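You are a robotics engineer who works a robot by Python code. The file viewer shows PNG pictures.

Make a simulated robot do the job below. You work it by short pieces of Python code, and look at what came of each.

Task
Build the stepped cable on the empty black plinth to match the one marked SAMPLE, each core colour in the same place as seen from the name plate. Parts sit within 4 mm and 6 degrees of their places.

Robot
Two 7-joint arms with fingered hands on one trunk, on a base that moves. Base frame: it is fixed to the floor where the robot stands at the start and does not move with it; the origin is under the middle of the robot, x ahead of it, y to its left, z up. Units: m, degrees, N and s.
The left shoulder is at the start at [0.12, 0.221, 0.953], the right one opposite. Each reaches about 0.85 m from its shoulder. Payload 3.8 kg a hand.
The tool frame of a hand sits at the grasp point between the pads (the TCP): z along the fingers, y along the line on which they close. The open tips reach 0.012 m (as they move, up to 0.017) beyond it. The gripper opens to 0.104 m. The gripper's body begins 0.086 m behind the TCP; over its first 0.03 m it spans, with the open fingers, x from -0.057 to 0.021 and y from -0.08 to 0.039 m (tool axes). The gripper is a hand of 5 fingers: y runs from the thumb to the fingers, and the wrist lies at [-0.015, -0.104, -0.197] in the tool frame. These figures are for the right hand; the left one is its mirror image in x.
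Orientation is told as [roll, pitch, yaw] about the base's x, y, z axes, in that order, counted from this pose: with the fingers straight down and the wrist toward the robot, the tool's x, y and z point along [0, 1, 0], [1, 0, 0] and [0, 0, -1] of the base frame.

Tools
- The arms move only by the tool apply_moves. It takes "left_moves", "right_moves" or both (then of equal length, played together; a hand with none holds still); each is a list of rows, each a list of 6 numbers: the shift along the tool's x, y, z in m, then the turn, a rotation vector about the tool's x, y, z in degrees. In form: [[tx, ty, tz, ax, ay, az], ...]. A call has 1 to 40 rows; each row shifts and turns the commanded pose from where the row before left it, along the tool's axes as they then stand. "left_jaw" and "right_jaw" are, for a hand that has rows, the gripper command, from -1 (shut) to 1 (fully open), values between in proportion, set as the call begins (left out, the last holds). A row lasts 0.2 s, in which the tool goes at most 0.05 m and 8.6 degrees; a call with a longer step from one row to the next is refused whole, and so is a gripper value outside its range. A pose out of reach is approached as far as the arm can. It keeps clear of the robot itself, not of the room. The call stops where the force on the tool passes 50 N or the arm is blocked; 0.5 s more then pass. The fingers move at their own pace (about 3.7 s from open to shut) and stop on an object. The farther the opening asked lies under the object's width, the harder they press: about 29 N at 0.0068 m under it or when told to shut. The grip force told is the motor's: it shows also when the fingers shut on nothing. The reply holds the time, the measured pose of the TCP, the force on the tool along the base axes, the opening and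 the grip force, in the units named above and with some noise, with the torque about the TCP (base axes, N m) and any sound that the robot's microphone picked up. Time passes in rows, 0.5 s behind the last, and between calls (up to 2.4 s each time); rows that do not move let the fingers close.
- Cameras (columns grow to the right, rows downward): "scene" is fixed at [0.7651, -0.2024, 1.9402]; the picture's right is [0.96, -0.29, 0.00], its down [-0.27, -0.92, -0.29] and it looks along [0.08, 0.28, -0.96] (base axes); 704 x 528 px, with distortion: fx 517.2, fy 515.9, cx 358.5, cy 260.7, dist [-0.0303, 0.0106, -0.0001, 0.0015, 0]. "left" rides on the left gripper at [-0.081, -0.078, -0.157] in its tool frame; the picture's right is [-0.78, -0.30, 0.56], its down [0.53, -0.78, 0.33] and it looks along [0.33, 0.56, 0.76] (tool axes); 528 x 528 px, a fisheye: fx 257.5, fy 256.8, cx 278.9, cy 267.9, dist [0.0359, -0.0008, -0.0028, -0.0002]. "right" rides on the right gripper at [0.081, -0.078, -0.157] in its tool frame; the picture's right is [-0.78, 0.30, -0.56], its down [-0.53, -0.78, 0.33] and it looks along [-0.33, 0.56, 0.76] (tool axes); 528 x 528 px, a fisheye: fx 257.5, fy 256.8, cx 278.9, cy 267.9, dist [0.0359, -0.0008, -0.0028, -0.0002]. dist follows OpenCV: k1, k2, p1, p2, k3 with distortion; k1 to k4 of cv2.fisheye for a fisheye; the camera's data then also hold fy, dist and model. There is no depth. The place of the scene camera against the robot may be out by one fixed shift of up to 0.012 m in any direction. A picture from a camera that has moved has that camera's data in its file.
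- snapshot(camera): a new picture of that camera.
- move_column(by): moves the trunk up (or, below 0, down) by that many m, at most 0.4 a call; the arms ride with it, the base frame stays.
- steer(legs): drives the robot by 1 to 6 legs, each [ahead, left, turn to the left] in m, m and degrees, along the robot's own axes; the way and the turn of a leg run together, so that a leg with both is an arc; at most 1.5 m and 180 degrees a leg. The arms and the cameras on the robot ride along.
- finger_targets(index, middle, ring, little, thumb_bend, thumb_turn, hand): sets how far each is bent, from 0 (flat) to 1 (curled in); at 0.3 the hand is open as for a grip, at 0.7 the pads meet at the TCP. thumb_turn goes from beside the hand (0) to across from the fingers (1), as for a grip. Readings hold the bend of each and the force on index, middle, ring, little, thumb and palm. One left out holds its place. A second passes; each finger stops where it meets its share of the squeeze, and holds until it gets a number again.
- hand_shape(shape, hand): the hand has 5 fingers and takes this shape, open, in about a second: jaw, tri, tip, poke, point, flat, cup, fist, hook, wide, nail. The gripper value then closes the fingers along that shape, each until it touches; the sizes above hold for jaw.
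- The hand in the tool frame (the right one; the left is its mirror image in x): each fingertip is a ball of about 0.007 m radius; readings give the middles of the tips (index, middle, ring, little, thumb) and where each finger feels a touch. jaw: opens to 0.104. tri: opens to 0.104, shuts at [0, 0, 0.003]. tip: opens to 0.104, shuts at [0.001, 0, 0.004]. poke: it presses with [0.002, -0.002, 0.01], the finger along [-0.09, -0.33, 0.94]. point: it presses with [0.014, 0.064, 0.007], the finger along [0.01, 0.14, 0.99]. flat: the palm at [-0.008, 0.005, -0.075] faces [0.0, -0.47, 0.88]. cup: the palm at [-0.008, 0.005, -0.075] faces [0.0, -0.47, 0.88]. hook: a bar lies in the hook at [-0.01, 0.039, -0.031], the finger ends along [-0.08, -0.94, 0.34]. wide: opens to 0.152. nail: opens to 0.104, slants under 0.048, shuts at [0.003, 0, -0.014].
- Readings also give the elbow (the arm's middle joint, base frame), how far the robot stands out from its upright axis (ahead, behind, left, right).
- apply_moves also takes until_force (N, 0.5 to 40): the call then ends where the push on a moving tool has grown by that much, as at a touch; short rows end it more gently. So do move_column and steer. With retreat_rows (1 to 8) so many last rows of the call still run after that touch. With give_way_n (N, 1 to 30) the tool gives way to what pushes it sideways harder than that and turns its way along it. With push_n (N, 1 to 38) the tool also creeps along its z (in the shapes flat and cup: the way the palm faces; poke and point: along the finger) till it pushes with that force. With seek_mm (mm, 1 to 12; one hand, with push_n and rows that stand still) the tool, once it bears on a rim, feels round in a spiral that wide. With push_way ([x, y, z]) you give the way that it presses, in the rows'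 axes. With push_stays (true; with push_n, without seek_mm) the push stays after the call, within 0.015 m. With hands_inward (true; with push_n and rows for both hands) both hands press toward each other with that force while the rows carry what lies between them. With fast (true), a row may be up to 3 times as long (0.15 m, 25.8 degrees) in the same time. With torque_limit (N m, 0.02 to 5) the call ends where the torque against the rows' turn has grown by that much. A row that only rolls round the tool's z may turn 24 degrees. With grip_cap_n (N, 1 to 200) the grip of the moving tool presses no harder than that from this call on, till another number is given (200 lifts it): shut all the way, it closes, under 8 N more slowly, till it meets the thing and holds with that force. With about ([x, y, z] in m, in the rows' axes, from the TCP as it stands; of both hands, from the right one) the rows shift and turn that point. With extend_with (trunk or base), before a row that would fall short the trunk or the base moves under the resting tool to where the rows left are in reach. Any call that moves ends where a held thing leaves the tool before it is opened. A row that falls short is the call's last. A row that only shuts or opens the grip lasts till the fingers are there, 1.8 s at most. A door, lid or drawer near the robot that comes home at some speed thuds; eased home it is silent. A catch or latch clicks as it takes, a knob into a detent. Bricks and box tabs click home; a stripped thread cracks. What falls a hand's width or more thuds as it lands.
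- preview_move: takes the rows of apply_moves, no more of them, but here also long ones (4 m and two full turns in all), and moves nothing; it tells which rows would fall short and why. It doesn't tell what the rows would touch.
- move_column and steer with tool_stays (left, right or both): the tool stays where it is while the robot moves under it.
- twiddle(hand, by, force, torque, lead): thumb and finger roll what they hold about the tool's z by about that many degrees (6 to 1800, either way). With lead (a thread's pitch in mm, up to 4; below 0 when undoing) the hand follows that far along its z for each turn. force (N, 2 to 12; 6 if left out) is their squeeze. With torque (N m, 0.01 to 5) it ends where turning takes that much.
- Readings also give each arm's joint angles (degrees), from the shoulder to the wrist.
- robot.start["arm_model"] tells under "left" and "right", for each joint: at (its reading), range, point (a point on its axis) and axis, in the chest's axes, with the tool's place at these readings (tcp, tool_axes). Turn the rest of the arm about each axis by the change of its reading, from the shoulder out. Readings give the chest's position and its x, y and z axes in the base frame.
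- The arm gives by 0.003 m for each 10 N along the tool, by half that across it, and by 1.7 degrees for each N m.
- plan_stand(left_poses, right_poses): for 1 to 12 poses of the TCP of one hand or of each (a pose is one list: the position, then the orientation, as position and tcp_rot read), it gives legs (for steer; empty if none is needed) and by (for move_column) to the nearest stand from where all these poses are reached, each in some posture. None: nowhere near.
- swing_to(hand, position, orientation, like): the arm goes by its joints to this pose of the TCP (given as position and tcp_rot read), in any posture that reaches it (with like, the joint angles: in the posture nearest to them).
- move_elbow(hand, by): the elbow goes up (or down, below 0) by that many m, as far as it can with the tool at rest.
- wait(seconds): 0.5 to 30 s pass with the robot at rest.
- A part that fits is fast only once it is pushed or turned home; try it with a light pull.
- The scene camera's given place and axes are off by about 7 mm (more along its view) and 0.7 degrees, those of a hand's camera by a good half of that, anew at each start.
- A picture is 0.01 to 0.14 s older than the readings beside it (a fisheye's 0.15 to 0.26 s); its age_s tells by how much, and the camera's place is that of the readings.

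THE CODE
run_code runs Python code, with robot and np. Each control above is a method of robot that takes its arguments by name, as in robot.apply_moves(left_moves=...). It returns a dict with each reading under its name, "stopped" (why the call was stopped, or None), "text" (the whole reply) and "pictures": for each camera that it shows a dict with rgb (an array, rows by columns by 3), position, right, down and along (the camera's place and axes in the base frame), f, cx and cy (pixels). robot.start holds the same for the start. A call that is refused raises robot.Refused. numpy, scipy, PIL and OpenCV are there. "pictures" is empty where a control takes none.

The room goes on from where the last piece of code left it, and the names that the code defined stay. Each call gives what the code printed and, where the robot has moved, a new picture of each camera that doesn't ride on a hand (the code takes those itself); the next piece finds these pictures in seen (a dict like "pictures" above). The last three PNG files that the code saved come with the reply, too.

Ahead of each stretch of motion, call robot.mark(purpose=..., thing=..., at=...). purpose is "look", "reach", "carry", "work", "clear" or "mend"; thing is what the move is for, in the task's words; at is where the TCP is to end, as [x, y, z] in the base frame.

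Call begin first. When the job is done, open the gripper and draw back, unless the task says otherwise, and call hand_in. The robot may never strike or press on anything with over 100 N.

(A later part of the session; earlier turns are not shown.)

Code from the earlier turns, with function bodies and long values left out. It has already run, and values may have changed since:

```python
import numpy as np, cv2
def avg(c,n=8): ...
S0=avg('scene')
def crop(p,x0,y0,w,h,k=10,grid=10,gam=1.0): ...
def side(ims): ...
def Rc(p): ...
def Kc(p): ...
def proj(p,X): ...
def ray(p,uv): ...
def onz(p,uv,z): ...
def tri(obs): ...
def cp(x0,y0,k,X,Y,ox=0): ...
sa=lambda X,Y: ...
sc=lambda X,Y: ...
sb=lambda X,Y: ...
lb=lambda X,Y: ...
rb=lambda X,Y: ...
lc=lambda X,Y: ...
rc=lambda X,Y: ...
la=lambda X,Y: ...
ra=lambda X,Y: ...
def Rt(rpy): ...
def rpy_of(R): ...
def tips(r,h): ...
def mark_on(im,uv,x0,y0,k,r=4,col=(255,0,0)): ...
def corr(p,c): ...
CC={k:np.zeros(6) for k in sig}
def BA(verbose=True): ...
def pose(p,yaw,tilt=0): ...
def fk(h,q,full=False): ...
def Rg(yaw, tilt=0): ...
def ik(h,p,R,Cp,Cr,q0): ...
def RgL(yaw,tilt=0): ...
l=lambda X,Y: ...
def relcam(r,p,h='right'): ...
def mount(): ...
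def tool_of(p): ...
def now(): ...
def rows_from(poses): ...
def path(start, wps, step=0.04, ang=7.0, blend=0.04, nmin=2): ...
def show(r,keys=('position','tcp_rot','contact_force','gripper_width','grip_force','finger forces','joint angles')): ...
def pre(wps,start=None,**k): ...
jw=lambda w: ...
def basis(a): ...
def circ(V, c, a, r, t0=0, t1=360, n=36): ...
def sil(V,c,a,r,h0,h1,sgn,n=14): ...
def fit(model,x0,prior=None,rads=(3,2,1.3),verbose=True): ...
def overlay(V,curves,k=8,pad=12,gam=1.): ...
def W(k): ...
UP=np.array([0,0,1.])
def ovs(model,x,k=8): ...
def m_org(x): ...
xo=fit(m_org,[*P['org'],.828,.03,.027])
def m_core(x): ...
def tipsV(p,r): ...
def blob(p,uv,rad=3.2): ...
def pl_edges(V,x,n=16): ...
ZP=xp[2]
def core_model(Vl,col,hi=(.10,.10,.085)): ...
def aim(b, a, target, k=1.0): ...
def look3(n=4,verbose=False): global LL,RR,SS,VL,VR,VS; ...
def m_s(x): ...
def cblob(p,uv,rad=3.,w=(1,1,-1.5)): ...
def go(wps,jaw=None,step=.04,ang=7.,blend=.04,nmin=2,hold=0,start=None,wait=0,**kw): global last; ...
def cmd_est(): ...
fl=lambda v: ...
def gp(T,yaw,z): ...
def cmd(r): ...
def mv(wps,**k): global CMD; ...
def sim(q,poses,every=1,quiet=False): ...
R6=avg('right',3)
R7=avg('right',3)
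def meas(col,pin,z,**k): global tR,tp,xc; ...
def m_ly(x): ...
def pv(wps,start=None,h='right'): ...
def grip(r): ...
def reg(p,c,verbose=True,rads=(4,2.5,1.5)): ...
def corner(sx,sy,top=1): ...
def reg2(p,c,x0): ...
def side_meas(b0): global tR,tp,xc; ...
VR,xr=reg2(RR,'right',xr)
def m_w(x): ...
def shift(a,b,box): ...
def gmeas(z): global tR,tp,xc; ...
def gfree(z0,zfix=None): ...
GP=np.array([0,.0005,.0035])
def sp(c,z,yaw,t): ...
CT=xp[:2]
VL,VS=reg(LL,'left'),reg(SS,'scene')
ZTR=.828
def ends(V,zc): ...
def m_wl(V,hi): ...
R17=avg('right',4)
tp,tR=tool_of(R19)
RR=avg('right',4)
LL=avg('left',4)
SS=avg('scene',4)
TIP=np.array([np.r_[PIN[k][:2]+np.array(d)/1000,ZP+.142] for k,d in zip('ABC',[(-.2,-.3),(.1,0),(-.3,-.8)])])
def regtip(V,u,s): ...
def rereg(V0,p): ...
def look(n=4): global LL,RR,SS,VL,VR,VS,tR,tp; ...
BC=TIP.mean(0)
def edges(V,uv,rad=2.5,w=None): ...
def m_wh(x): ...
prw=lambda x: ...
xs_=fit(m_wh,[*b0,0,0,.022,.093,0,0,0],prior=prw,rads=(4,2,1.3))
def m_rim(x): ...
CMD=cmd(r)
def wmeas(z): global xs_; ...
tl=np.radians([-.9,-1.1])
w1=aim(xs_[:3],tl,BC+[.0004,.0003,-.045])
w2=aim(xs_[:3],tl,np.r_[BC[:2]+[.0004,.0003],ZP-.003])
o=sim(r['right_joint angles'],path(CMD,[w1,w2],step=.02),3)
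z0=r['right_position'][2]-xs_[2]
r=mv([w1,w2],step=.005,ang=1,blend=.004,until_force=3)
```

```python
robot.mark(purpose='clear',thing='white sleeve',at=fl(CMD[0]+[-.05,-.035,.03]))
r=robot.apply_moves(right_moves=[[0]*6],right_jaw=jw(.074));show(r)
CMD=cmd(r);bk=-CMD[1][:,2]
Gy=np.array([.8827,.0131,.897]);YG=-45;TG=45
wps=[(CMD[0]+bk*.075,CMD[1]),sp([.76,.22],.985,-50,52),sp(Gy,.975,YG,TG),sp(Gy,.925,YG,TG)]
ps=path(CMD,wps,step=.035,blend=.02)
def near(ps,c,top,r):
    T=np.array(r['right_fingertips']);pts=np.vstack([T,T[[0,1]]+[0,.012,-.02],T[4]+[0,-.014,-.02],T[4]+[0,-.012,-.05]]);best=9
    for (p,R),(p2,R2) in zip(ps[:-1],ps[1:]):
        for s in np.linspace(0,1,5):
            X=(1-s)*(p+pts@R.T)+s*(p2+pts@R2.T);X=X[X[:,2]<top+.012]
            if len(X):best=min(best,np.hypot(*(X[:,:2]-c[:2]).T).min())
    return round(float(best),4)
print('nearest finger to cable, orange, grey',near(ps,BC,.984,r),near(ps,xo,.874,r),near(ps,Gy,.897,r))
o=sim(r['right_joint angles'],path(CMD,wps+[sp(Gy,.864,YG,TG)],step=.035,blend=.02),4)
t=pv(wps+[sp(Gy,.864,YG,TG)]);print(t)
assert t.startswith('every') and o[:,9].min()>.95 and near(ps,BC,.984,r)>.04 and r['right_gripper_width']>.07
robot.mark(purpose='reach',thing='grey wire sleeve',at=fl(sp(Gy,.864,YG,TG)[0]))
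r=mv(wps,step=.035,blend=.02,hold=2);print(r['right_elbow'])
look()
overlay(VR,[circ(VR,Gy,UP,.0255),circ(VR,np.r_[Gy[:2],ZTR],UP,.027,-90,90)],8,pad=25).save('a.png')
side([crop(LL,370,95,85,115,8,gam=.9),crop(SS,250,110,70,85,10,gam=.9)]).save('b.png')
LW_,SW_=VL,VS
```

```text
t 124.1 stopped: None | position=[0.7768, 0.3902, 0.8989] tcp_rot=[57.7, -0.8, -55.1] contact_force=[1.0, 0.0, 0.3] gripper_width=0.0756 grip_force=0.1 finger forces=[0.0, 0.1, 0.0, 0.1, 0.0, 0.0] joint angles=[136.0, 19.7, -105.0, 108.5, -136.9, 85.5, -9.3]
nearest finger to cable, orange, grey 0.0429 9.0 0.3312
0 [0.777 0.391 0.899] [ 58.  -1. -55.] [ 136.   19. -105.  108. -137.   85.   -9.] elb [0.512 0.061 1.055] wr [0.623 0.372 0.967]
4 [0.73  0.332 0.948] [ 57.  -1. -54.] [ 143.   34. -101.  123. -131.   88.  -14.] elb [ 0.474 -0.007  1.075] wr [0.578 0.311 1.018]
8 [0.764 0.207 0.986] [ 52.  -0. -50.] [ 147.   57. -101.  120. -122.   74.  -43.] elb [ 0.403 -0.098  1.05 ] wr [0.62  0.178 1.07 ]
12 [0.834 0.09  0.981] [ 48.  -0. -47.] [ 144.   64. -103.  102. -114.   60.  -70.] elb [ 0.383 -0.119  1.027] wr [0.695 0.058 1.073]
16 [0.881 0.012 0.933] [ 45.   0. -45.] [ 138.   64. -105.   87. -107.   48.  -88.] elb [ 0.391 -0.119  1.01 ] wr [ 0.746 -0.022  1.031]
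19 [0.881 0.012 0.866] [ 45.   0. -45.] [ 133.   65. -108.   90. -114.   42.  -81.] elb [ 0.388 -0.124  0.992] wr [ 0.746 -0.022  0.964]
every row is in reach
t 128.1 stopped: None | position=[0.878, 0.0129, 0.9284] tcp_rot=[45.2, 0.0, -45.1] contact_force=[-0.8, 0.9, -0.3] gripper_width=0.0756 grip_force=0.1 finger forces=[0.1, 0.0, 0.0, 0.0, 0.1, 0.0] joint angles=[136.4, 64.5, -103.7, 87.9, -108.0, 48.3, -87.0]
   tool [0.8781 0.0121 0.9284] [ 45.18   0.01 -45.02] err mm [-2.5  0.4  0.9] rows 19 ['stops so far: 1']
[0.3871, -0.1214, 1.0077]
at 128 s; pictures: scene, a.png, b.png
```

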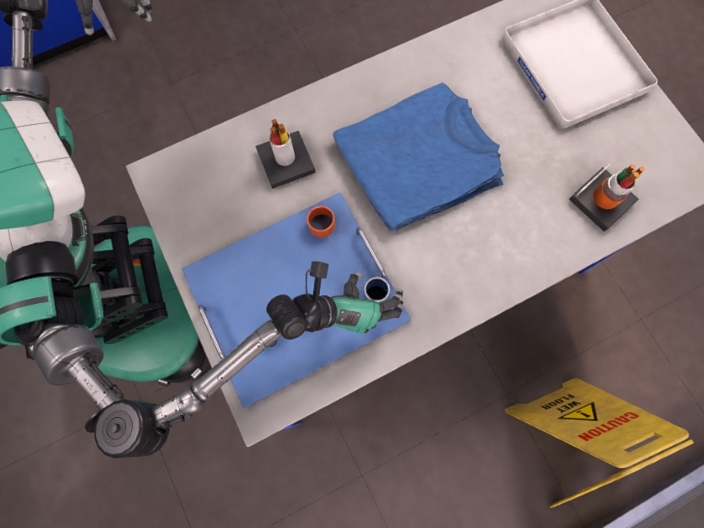

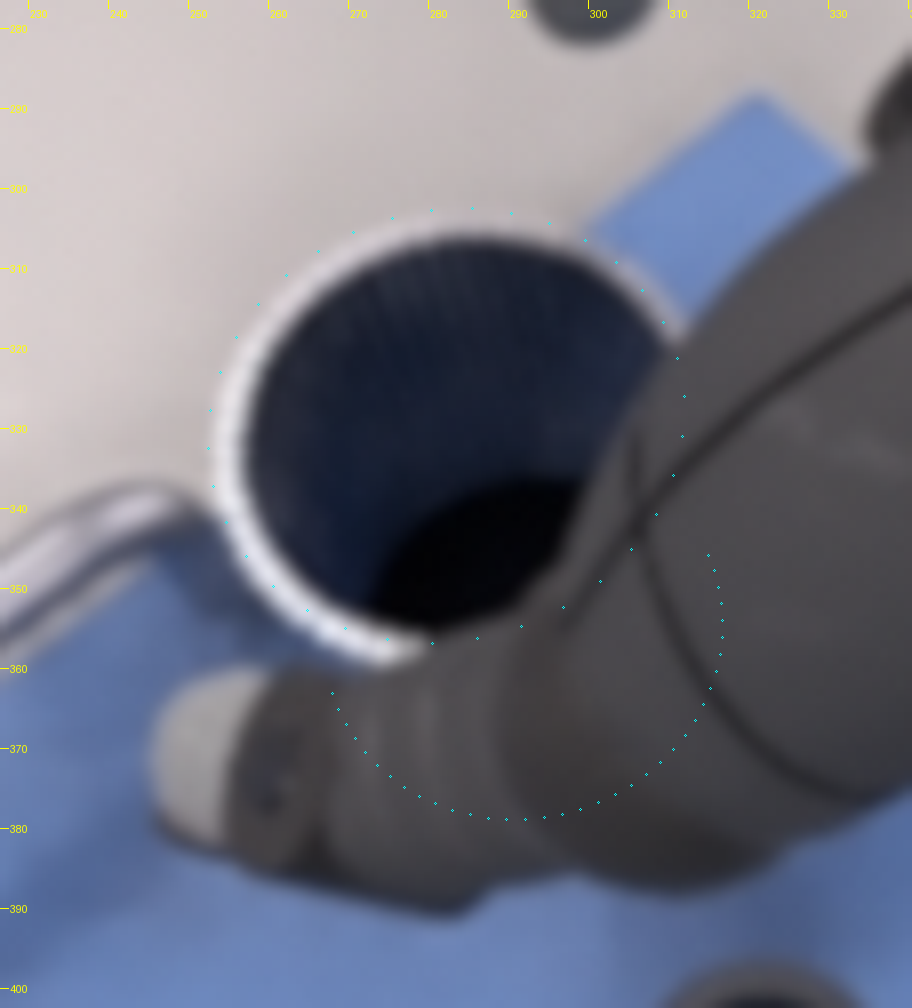

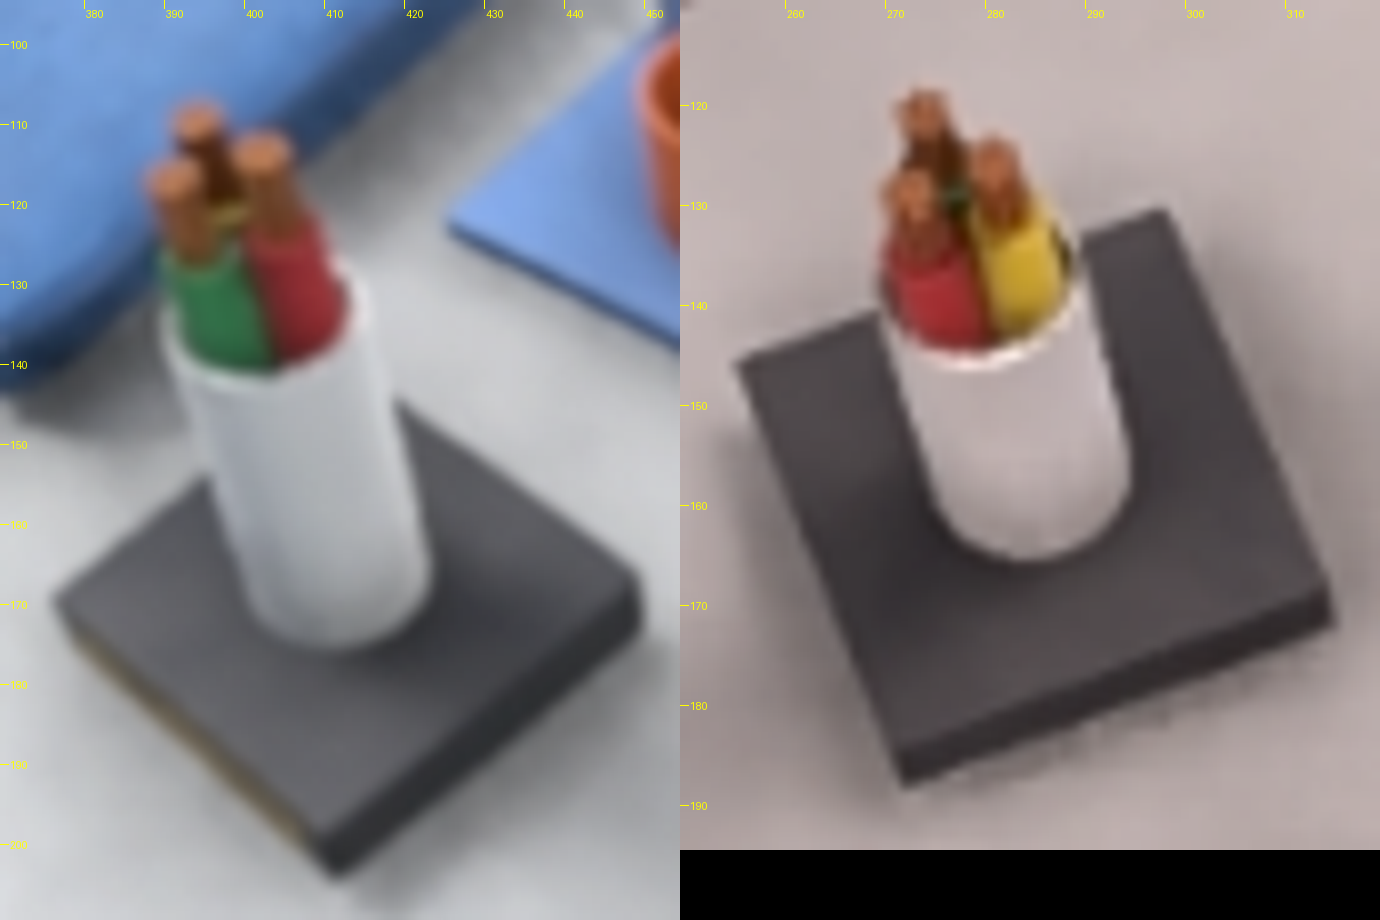

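```python
def m_wp(x):
    b=np.r_[x[:2],x[2]];t=np.r_[x[:2],x[3]];o=[]
    for V,rr,rg in ((LW_,x[4],'ridge1'),(SW_,x[5],'ridge0.8')):
        o+=[(V,circ(V,b,UP,rr,-80,80,20),(1,1,1)),(V,sil(V,b,UP,rr,.003,.04,1,12),(1,1,1)),(V,sil(V,b,UP,rr,.003,.04,-1,12),(1,1,1)),(V,circ(V,t,UP,.022,-60,60,12),rg)]
    return o
xwp=fit(m_wp,[*BC[:2],ZP,ZP+.093,.0232,.0232]);print('white off centre',(xwp[:2]-CT)*1000,'bottom, top',(xwp[2:4]-ZP)*1000)
WP=np.r_[xwp[:2],xwp[3]]
V6,V7,V17,Vs0=corr(R6,CC['right']),corr(R7,CC['right']),corr(R17,CC['right']),corr(S0,CC['scene'])
for V,rg,a0,a1 in ((Vs0,'ridge0.8',0,350),(V6,'ridge1.2',0,350),(V7,'ridge1.2',0,350),(VR,'ridge1.6',-190,-20)):
    mm=lambda x:[(V,circ(V,np.r_[x[:2],.897],UP,x[2],a0,a1,48),rg)]
    x=fit(mm,[*Gy[:2],.0255],rads=(4,2,1.3))
ovs(mm,x,8).save('a.png');xg=x
mm=lambda x:[(VR,circ(VR,np.r_[x[:2],.897],UP,x[2],-225,-15,48),(1,1,1))]
x=fit(mm,[*xg[:2],.0235],rads=(1.5,1.3));ovs(mm,x,8).save('b.png')
```

```text
fit [0.7807 0.3924 0.8449 0.9346 0.0237 0.0232] med res 0.09 n 112
white off centre [ 0.4589 -0.5188] bottom, top [ 3.0628 92.7501]
fit [0.8826 0.0129 0.0251] med res 0.09 n 48
fit [0.882  0.0129 0.0252] med res 0.1 n 48
fit [0.8806 0.0127 0.0253] med res 0.1 n 48
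fit [0.8806 0.0122 0.0254] med res 0.09 n 48
fit [0.8804 0.0124 0.0233] med res 0.08 n 47
at 128 s; pictures: a.png, b.png
```

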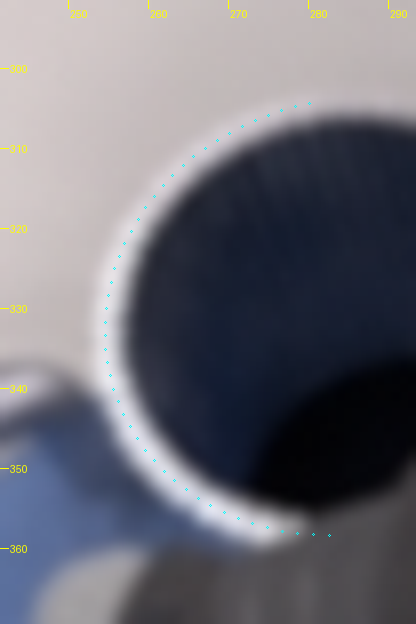

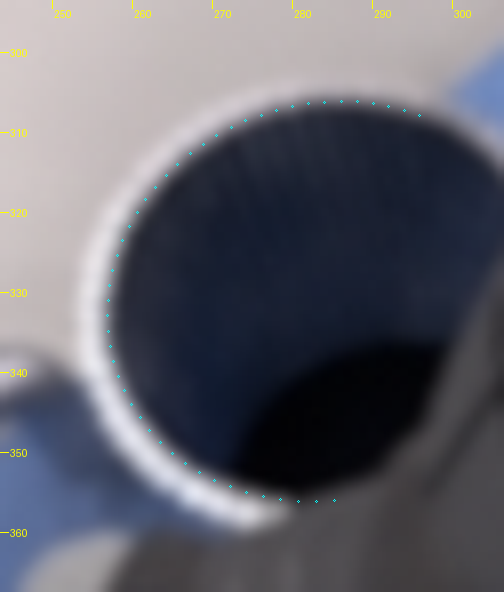

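```python
CMD=cmd(r);print(CMD[0],tp)
Gy2=np.r_[.8808,.0123,.897]
r=mv([sp(Gy2,.863,YG,TG)],step=.012,jaw=jw(.066),hold=2);grip(r)
look()
mm=lambda x:[(VR,circ(VR,np.r_[x[:3]],np.r_[x[3:5],1],.02525,0,355,72),'ridge1.8')]
x=fit(mm,[*Gy2,0,0],rads=(4,2,1.3));print(np.degrees(x[3:5]),'off grasp axis',(x[:3]-(tp+tR@GP))*1000)
side([ovs(mm,x,7),crop(RR,200,220,170,190,4)]).save('a.png')
```

```text
[0.8805 0.0117 0.9275] [0.878  0.0126 0.9284]
t 130.2 stopped: None | position=[0.8778, 0.0101, 0.8652] tcp_rot=[45.1, 0.0, -45.2] contact_force=[-0.5, 0.5, 0.3] gripper_width=0.0635 grip_force=0.1 finger forces=[0.0, 0.1, 0.0, 0.0, 0.0, 0.0] joint angles=[130.2, 66.5, -105.2, 90.6, -114.9, 42.1, -81.4]
   tool [0.8769 0.0092 0.8654] [ 45.06   0.09 -45.14] err mm [-1.8 -1.7 -0.1] rows 10 ['stops so far: 1']
  mean force [0.03, 0.07, -0.06] elbow [0.3851, -0.1255, 0.9891]
fit [ 0.8804  0.0111  0.8972 -0.0311  0.0106] med res 0.11 n 72
[-1.78    0.6088] off grasp axis [ 0.8376  0.0176 34.4006]
at 130 s; pictures: scene, a.png
```

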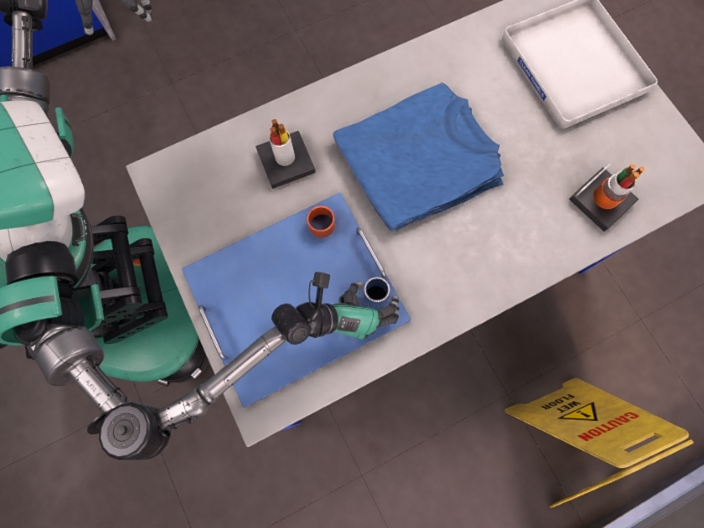

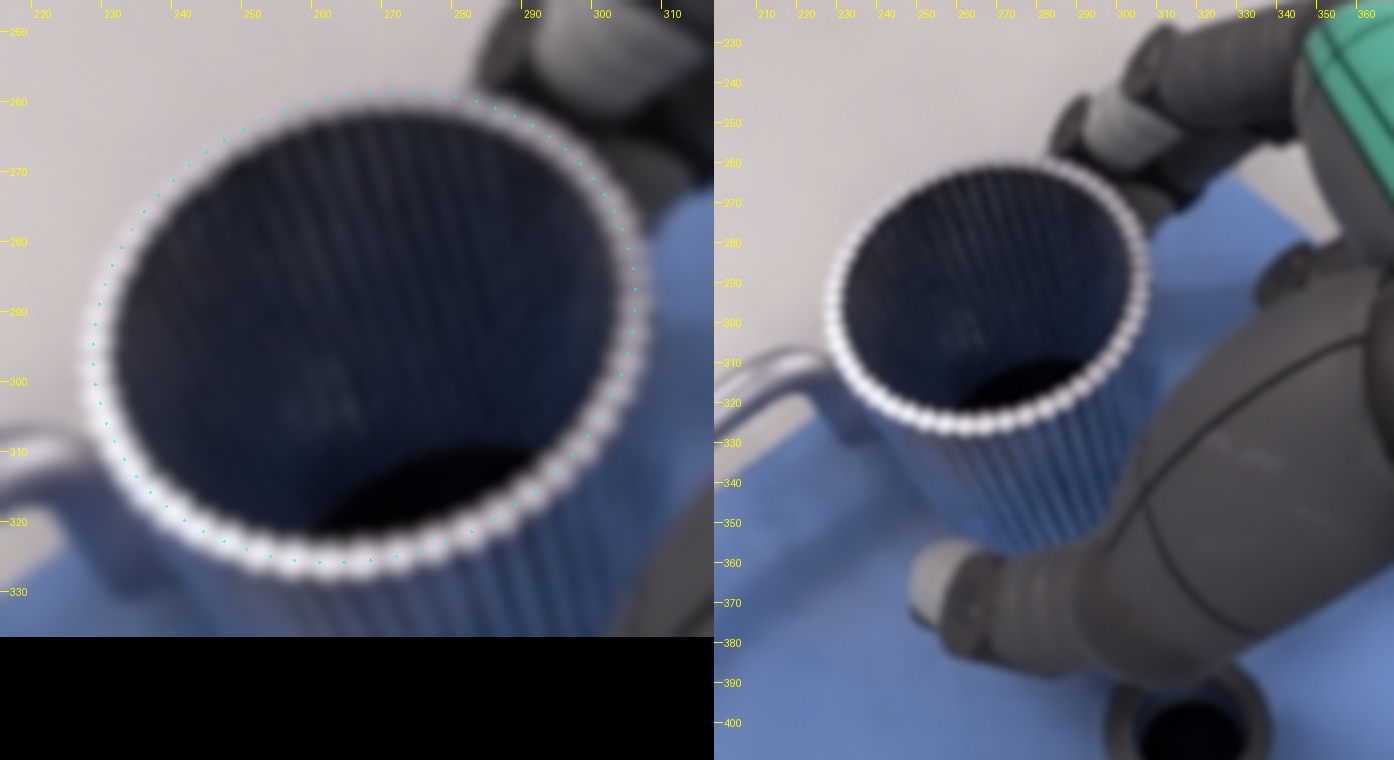

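```python
def rimfit(V,c0,rr=.0238,w=(1,1,1),a=(0,355),verbose=False):
    mm=lambda x:[(V,circ(V,np.r_[x[:3]],np.r_[x[3:5],1],rr,*a,96),w)]
    x=fit(mm,[*c0,0,0],rads=(2.2,1.5,1.2),verbose=verbose);return x,ovs(mm,x,7)
xref,im0=rimfit(VR,x[:3],verbose=True);print('standing tilt reads',np.degrees(xref[3:5]));RRg0=RR
r=robot.apply_moves(right_moves=[[0]*6]*6,right_jaw=-1,grip_cap_n=14);show(r);grip(r)
look();x1,im1=rimfit(VR,xref[:3],verbose=True);print(np.degrees(x1[3:5]),tR.T@(x1[:3]-tp),shift(RRg0,RR,(222,255,290,332)))
side([im0,im1]).save('a.png');RRg1=RR;topG=tR.T@(x1[:3]-tp);axG=tR.T@UP
```

```text
fit [ 0.8805  0.011   0.8965  0.0065 -0.0002] med res 0.1 n 96
standing tilt reads [ 0.374 -0.013]
t 132.4 stopped: None | position=[0.8778, 0.0103, 0.8653] tcp_rot=[45.1, 0.1, -45.0] contact_force=[0.4, 0.5, -0.8] gripper_width=0.0457 grip_force=13.9 finger forces=[7.2, 6.4, 0.0, 0.0, 13.8, 0.0] joint angles=[130.2, 66.4, -105.2, 90.6, -114.8, 42.1, -81.5]
  finger 0 tip [ 8.9 29.9  3.5] touch [ 7.9 25.6  3.3]
  finger 1 tip [-9.4 30.5  3.9] touch [-8.4 25.3  5. ]
  finger 4 tip [ -0.7 -31.3   2.6] touch [  1.  -25.8   2.6]
  mean force [-0.2, 0.25, 0.05] elbow [0.3851, -0.1255, 0.9891]
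fit [0.8809 0.0111 0.8962 0.0029 0.0008] med res 0.1 n 96
[0.1659 0.0479] [ 0.0241  0.0015 -0.0194] [ 0.0475 -0.0641]
at 132 s; pictures: scene, a.png
```

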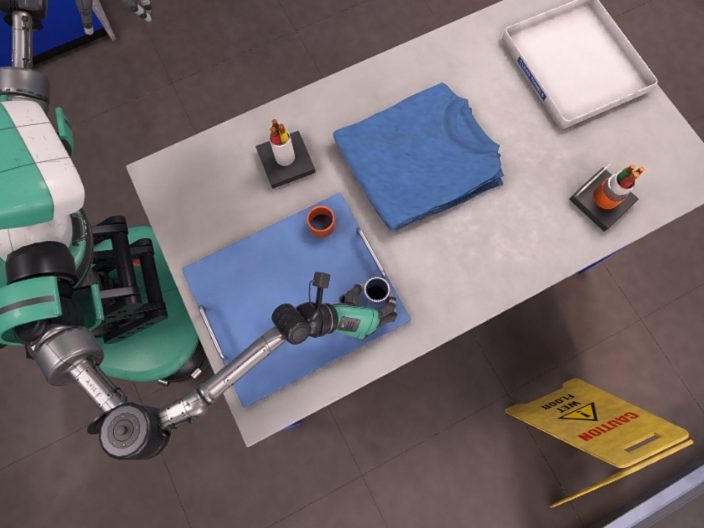

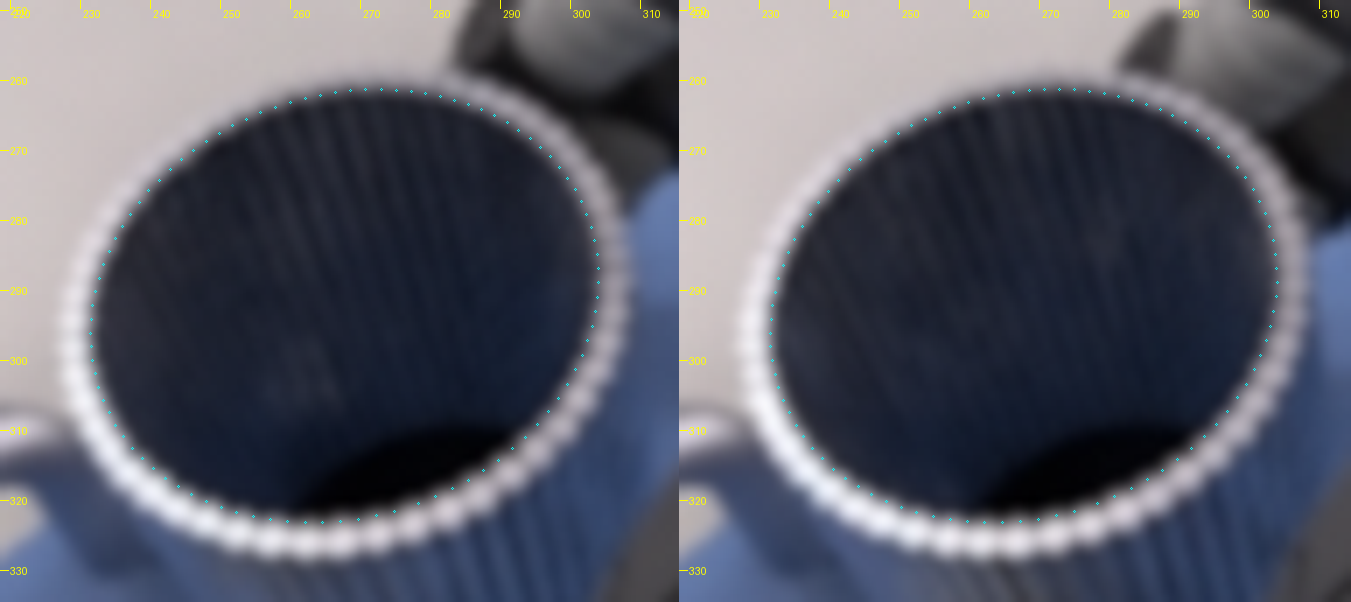

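```python
CMD=cmd(r);YG2=-50
wps=[(CMD[0]+[0,0,.085],CMD[1]),sp(CT+[.025,-.10],1.04,YG2,TG),sp(WP,1.034,YG2,TG)]
ps=path(CMD,wps,step=.03,blend=.03);LG=.069
print(np.array([p+R@(topG-LG*axG) for p,R in ps]).round(3).T)
o=sim(r['right_joint angles'],ps,5)
t=robot.preview_move(right_moves=rows_from(ps))['text'];print(t);assert t.startswith('every row') and o[:,9].min()>.96
robot.mark(purpose='carry',thing='grey wire sleeve',at=fl(sp(WP,.877,YG2,TG)[0]))
r=mv(wps,step=.03,blend=.03,hold=4);grip(r)
def smeas(top,axr,L,rmid,rr,w=(1,1,1),tgt=None,aR=(0,355),aL=(-110,110),aS=(0,345),t0=(0,0)):
    global xq,bq,tq
    look()
    x1,im=rimfit(VR,tp+tR@top,rr,w,aR);tq=x1[3:5]-np.radians(t0);a=np.r_[tq,1];a/=np.linalg.norm(a)
    print('in hand: top',tR.T@(x1[:3]-tp)*1000,'was',top*1000,'| tilt',np.degrees(tq),'if rigid',np.degrees((tR@axr)[:2]))
    mm=lambda x:[(VL,circ(VL,x[:3],a,rmid,*aL,24),'ridge1'),(VS,circ(VS,x[:3],a,rmid,*aS,24),'ridge0.8')]
    xq=fit(mm,x1[:3]+[.001,.002,0],rads=(3,2,1.3),verbose=False);bq=xq-L*a
    print('top by L+S minus by hand camera',(xq-x1[:3])*1000,'| lower rim - target',(bq-tgt)*1000)
    side([im,ovs(mm,xq,9)]).save('a.png')
    side([crop(LL,350,50,110,160,5,gam=.9),crop(SS,230,85,90,105,7,gam=.9)]).save('b.png')
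smeas(topG,axG,LG,.02525,.0238,tgt=WP,t0=(.25,0))
```

```text
[[0.882 0.882 0.882 0.882 0.88  0.875 0.867 0.86  0.853 0.846 0.839 0.831 0.824 0.817 0.81  0.803 0.796 0.789 0.784 0.782]
 [0.012 0.012 0.012 0.012 0.02  0.04  0.067 0.093 0.12  0.147 0.174 0.201 0.227 0.254 0.281 0.309 0.337 0.365 0.384 0.392]
 [0.827 0.835 0.855 0.884 0.908 0.921 0.93  0.939 0.948 0.957 0.965 0.974 0.983 0.992 1.    1.003 1.002 1.    0.999 0.998]]
0 [0.879 0.011 0.866] [ 45.   0. -45.] [ 130.   66. -105.   90. -115.   42.  -82.] elb [ 0.386 -0.125  0.987] wr [ 0.744 -0.023  0.963]
5 [0.871 0.039 0.96 ] [ 45.   0. -45.] [ 139.   62. -101.   90. -109.   54.  -84.] elb [ 0.394 -0.115  1.016] wr [0.736 0.006 1.058]
10 [0.835 0.173 1.004] [ 45.   0. -48.] [ 144.   50.  -99.   99. -114.   69.  -62.] elb [ 0.427 -0.076  1.056] wr [0.699 0.146 1.101]
15 [0.799 0.308 1.041] [ 45.   0. -50.] [ 148.   31.  -96.   96. -111.   82.  -48.] elb [0.465 0.007 1.103] wr [0.662 0.286 1.139]
19 [0.778 0.391 1.036] [ 45.   0. -50.] [ 149.   18.  -95.   91. -111.   85.  -41.] elb [0.481 0.07  1.117] wr [0.641 0.369 1.134]
every row is in reach
right fingertips at the last pose, as now bent (base frame): [[0.804, 0.374, 1.04], [0.795, 0.366, 1.027], [0.726, 0.355, 1.064], [0.717, 0.348, 1.06], [0.76, 0.416, 1.034]]
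t 137.1 stopped: None | position=[0.7776, 0.3892, 1.0377] tcp_rot=[45.1, -0.1, -49.9] contact_force=[-0.4, -0.5, -1.4] gripper_width=0.0455 grip_force=14.2 finger forces=[7.2, 6.2, 0.0, 0.1, 13.4, 0.0] joint angles=[150.2, 18.1, -96.3, 91.6, -109.5, 84.3, -40.7]
   tool [0.7759 0.3892 1.0356] [ 45.    -0.   -49.87] err mm [-2.6 -2.  -0.9] rows 23 ['stops so far: 1']
  finger 0 tip [ 8.5 29.8  4. ] touch [ 8.4 25.4  3.7]
  finger 1 tip [-9.4 30.5  3.9] touch [-7.1 26.2  4.8]
  finger 4 tip [ -0.7 -31.3   2.6] touch [  0.9 -26.1   3.3]
  mean force [-0.16, 0.16, -1.71] elbow [0.4743, 0.0698, 1.1219]
in hand: top [ 23.1316   1.2353 -20.2964] was [ 24.1261   1.4908 -19.4457] | tilt [-1.2313 -0.9238] if rigid [-0.0593  0.1535]
top by L+S minus by hand camera [1.3614 2.8404 0.9475] | lower rim - target [ 1.3932  1.0835 64.8919]
at 137 s; pictures: scene, a.png, b.png
```

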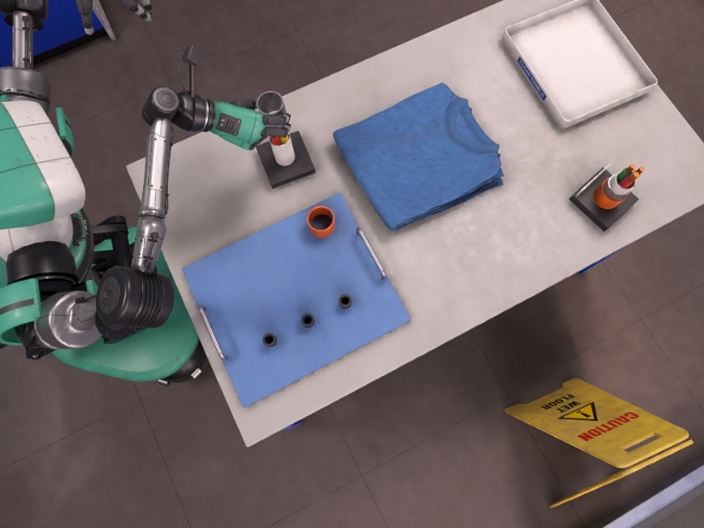

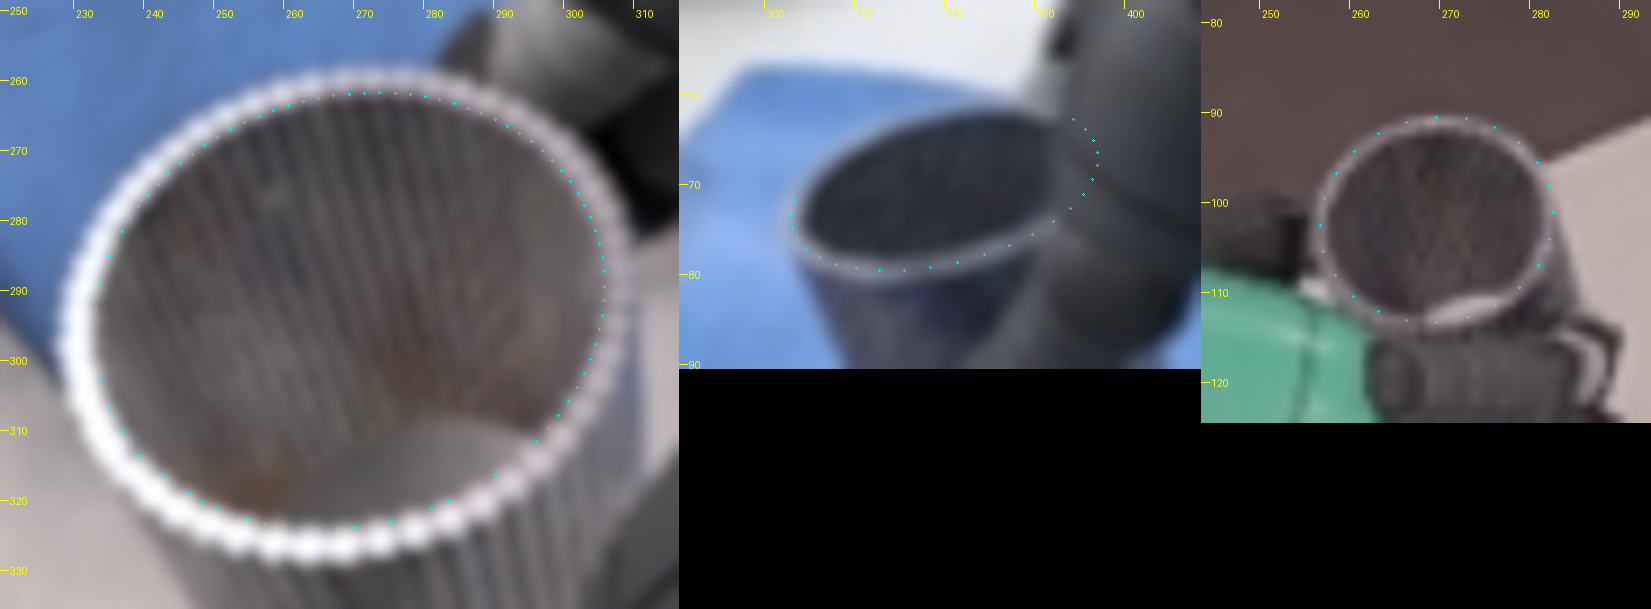

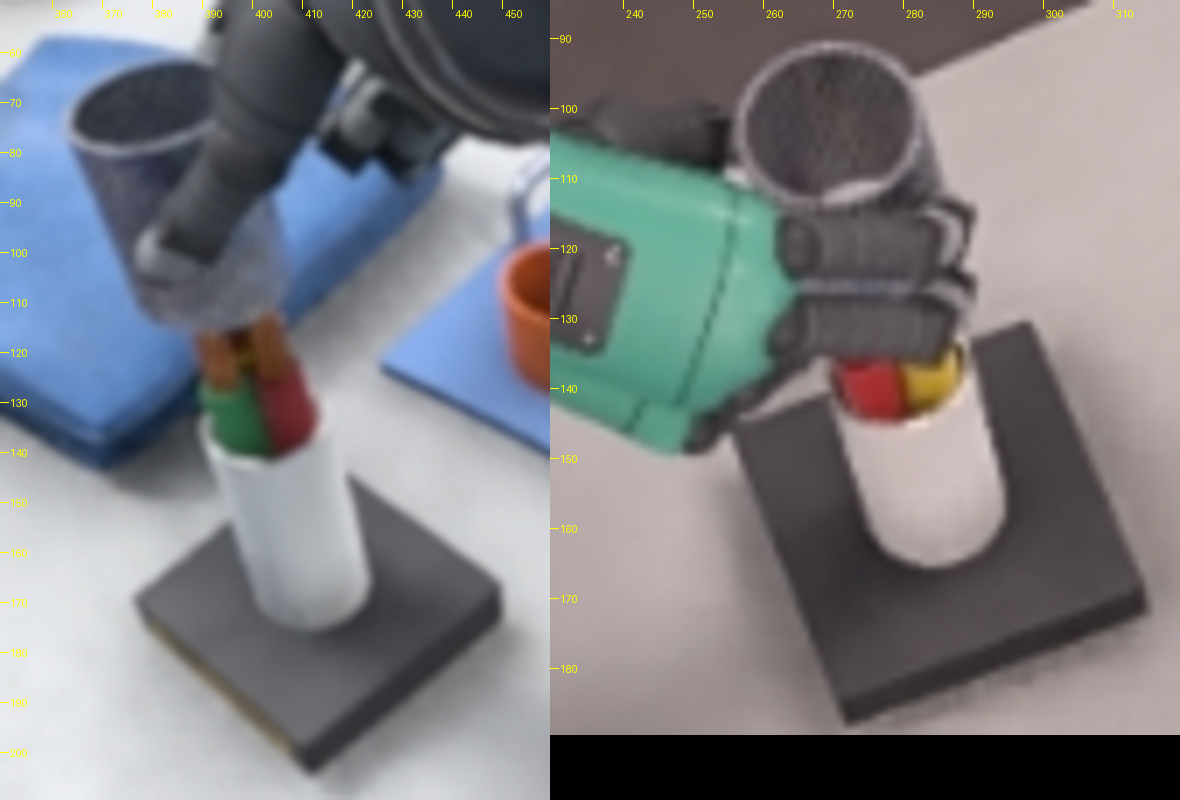

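```python
w1=aim(bq,tq,WP+[0,0,.054]);w2=aim(bq,tq,WP+[0,0,.005])
assert np.linalg.norm((w2[0]-CMD[0])[:2])<.004
r=mv([w1,w2],step=.009,ang=1.5,blend=.004,hold=3);grip(r)
smeas(topG,axG,LG,.02525,.0238,tgt=WP,t0=(.25,0),aL=(-110,40))
crop(RR,200,220,170,190,5).save('c.png')
```

```text
t 139.6 stopped: None | position=[0.7777, 0.39, 0.978] tcp_rot=[43.7, 0.1, -49.8] contact_force=[-0.1, -0.3, -1.3] gripper_width=0.0444 grip_force=14.1 finger forces=[6.2, 7.1, 0.1, 0.0, 13.3, 0.0] joint angles=[146.1, 18.8, -99.5, 96.7, -113.4, 82.9, -35.3]
   tool [0.7776 0.3903 0.9773] [ 43.65   0.16 -49.8 ] err mm [-0.3 -0.4  0.7] rows 12 ['stops so far: 1']
  finger 0 tip [ 8.5 29.8  4. ] touch [ 7.7 25.3  4.1]
  finger 1 tip [-8.1 29.2  4.2] touch [-6.8 24.2  4.9]
  finger 4 tip [ -0.7 -31.6   2.6] touch [  0.2 -25.6   2.9]
  mean force [-0.34, -0.05, -1.48] elbow [0.488, 0.0636, 1.1051]
in hand: top [ 23.1358   1.2722 -18.8584] was [ 24.1261   1.4908 -19.4457] | tilt [0.1291 1.2996] if rigid [1.0793 0.9023]
top by L+S minus by hand camera [1.3837 3.1446 1.4928] | lower rim - target [1.9014 0.6536 5.227 ]
at 140 s; pictures: scene, a.png, b.png, c.png
```

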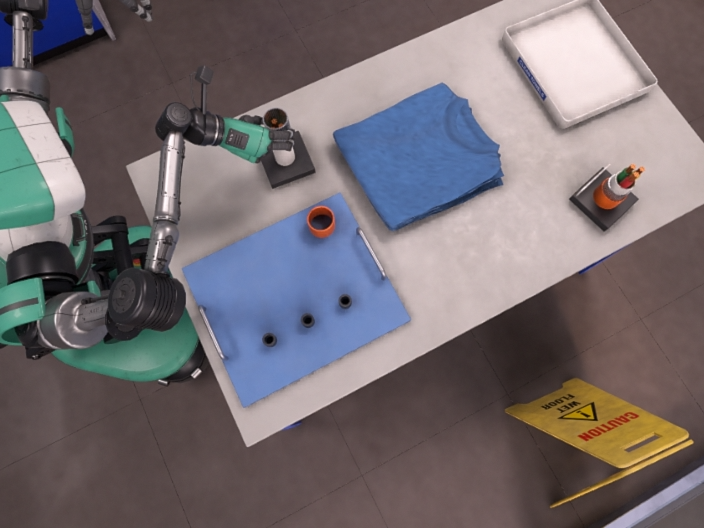

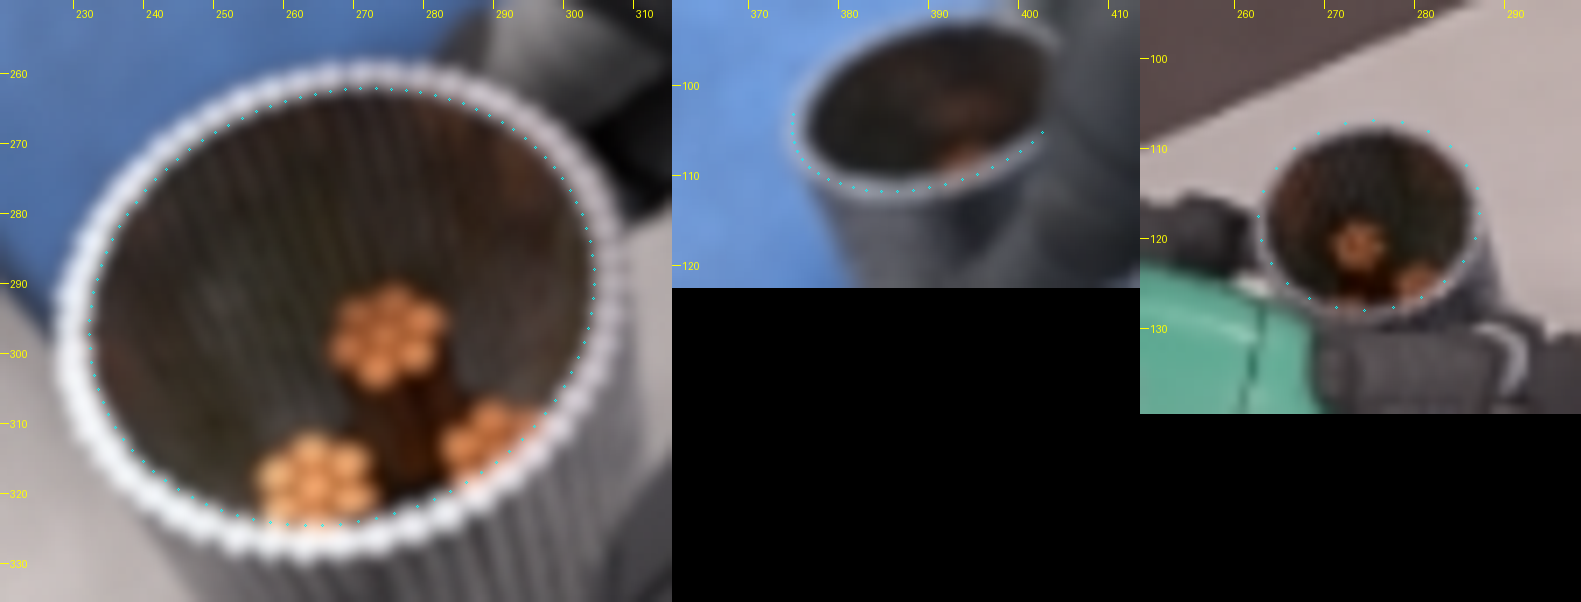

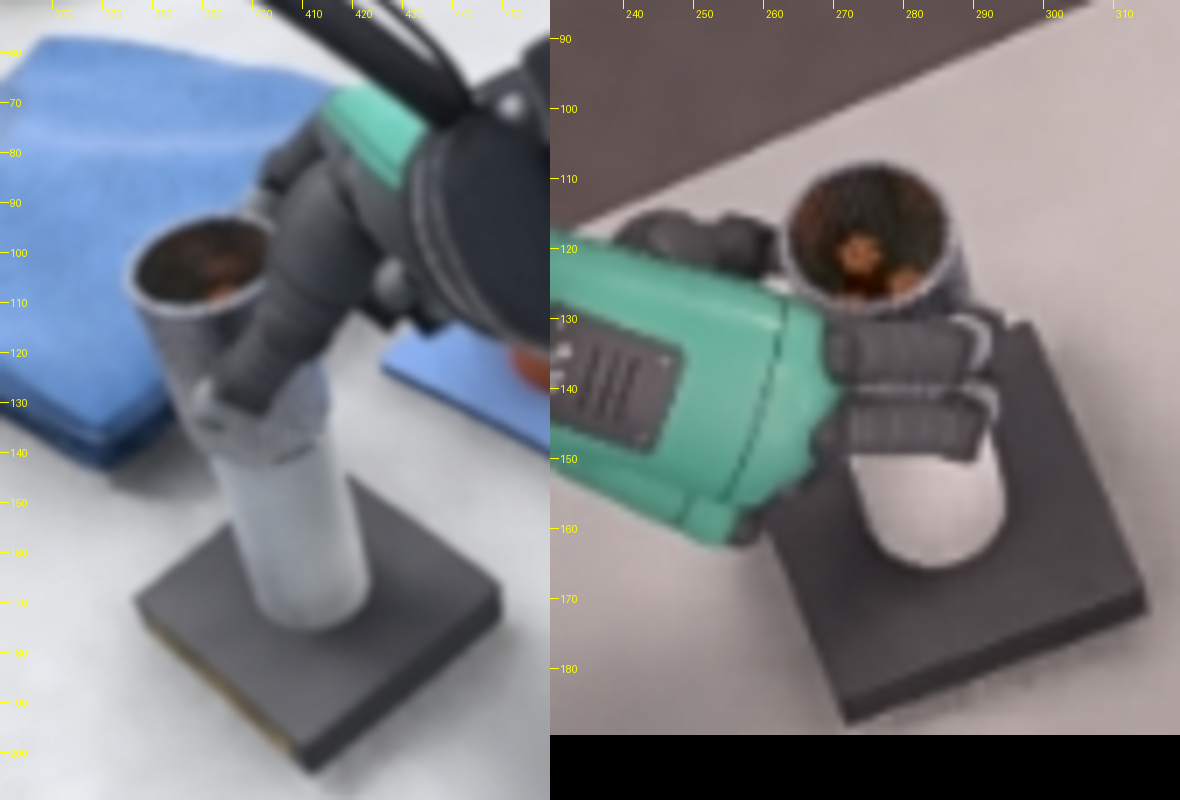

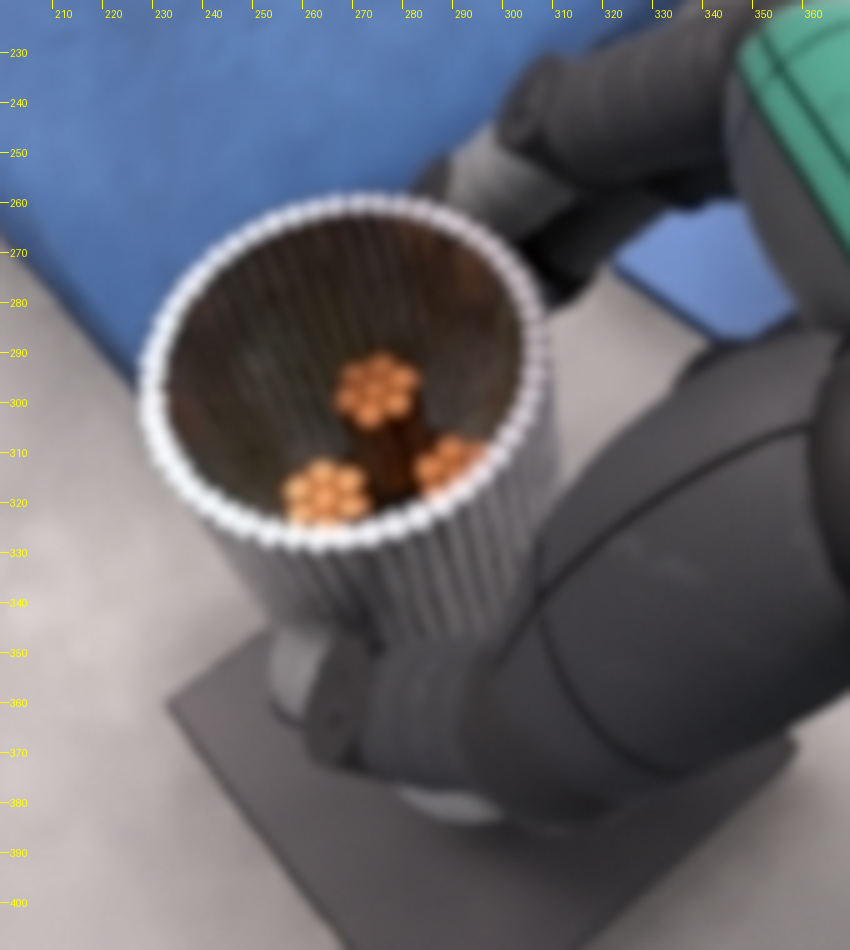

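```python
def joint(uT,top,axr,L,hg,rr,ro,tgt,w=(1,1,1),wo=(1,0,-1),t0=(.25,0),extra=None,aR=(0,355)):
    x1,_=rimfit(VR,tp+tR@top,rr,w,aR);g0=tp+tR@(top-hg*axr)
    def un(x):
        a=np.r_[x[3:5],1];a/=np.linalg.norm(a);vr=dict(VR);vr['position']=VR['position']+x[5:8];return x[:3],a,vr
    def mm(x):
        t,a,vr=un(x)
        o=[(vr,circ(vr,t,a+np.r_[np.radians(t0),0],x[8],*aR,60),w),(VL,circ(VL,t,a,x[9],-190,40,30),w),(VS,circ(VS,t,a,x[10],50,310,30),w)]
        return o+(extra(t,a,vr) if extra else [])
    def pr(x):
        t,a,vr=un(x)
        return np.r_[(proj(vr,TIP)-uT).ravel()*3,x[5:8]/.003*.3,(x[8]-rr)/.0002*.3,((t-hg*a)-(g0+x[5:8]))/.0007*.3]
    x=fit(mm,[*(x1[:3]+[.0013,.003,.001]),*x1[3:5],.0013,.003,.001,rr,rr-.0012,rr-.0007],prior=pr,rads=(2,1.3,1))
    t,a,vr=un(x);b=t-L*a;ovs(mm,x,7).save('a.png')
    print('top - target',(t-tgt)*1000,'tilt',np.degrees(x[3:5]),'LOWER RIM - target',(b-tgt)*1000,'tips res',np.round((proj(vr,TIP)-uT).ravel(),1),'grasp shift',((t-hg*a)-(g0+x[5:8]))*1000)
    side([overlay(VL,[circ(VL,b,a,ro,-90,90,15),sil(VL,b,a,ro,0,L,1,9),sil(VL,b,a,ro,0,L,-1,9)],14),overlay(vr,[sil(vr,b,a,ro,0,L,1,19),sil(vr,b,a,ro,0,L,-1,19),TIP],7)]).save('b.png')
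    return b,x[3:5]
uT=np.array([cp(200,220,5,325,497),cp(200,220,5,376,390),cp(200,220,5,457,475)])
bq,tq=joint(uT,topG,axG,LG,.034,.0238,.0266,WP)
```

```text
fit [0.7823 0.394  1.0087 0.0118 0.0184 0.0008 0.0025 0.0013 0.0239 0.0227 0.0234] med res 0.11 n 133
top - target [ 1.5874  1.6085 74.029 ] tilt [0.6788 1.0568] LOWER RIM - target [0.7702 0.3361 5.0456] tips res [ 0.5  0.3 -0.5  0.5  0.3 -0.4] grasp shift [-0.0559 -0.1343 -1.1107]
at 140 s; pictures: a.png, b.png
```

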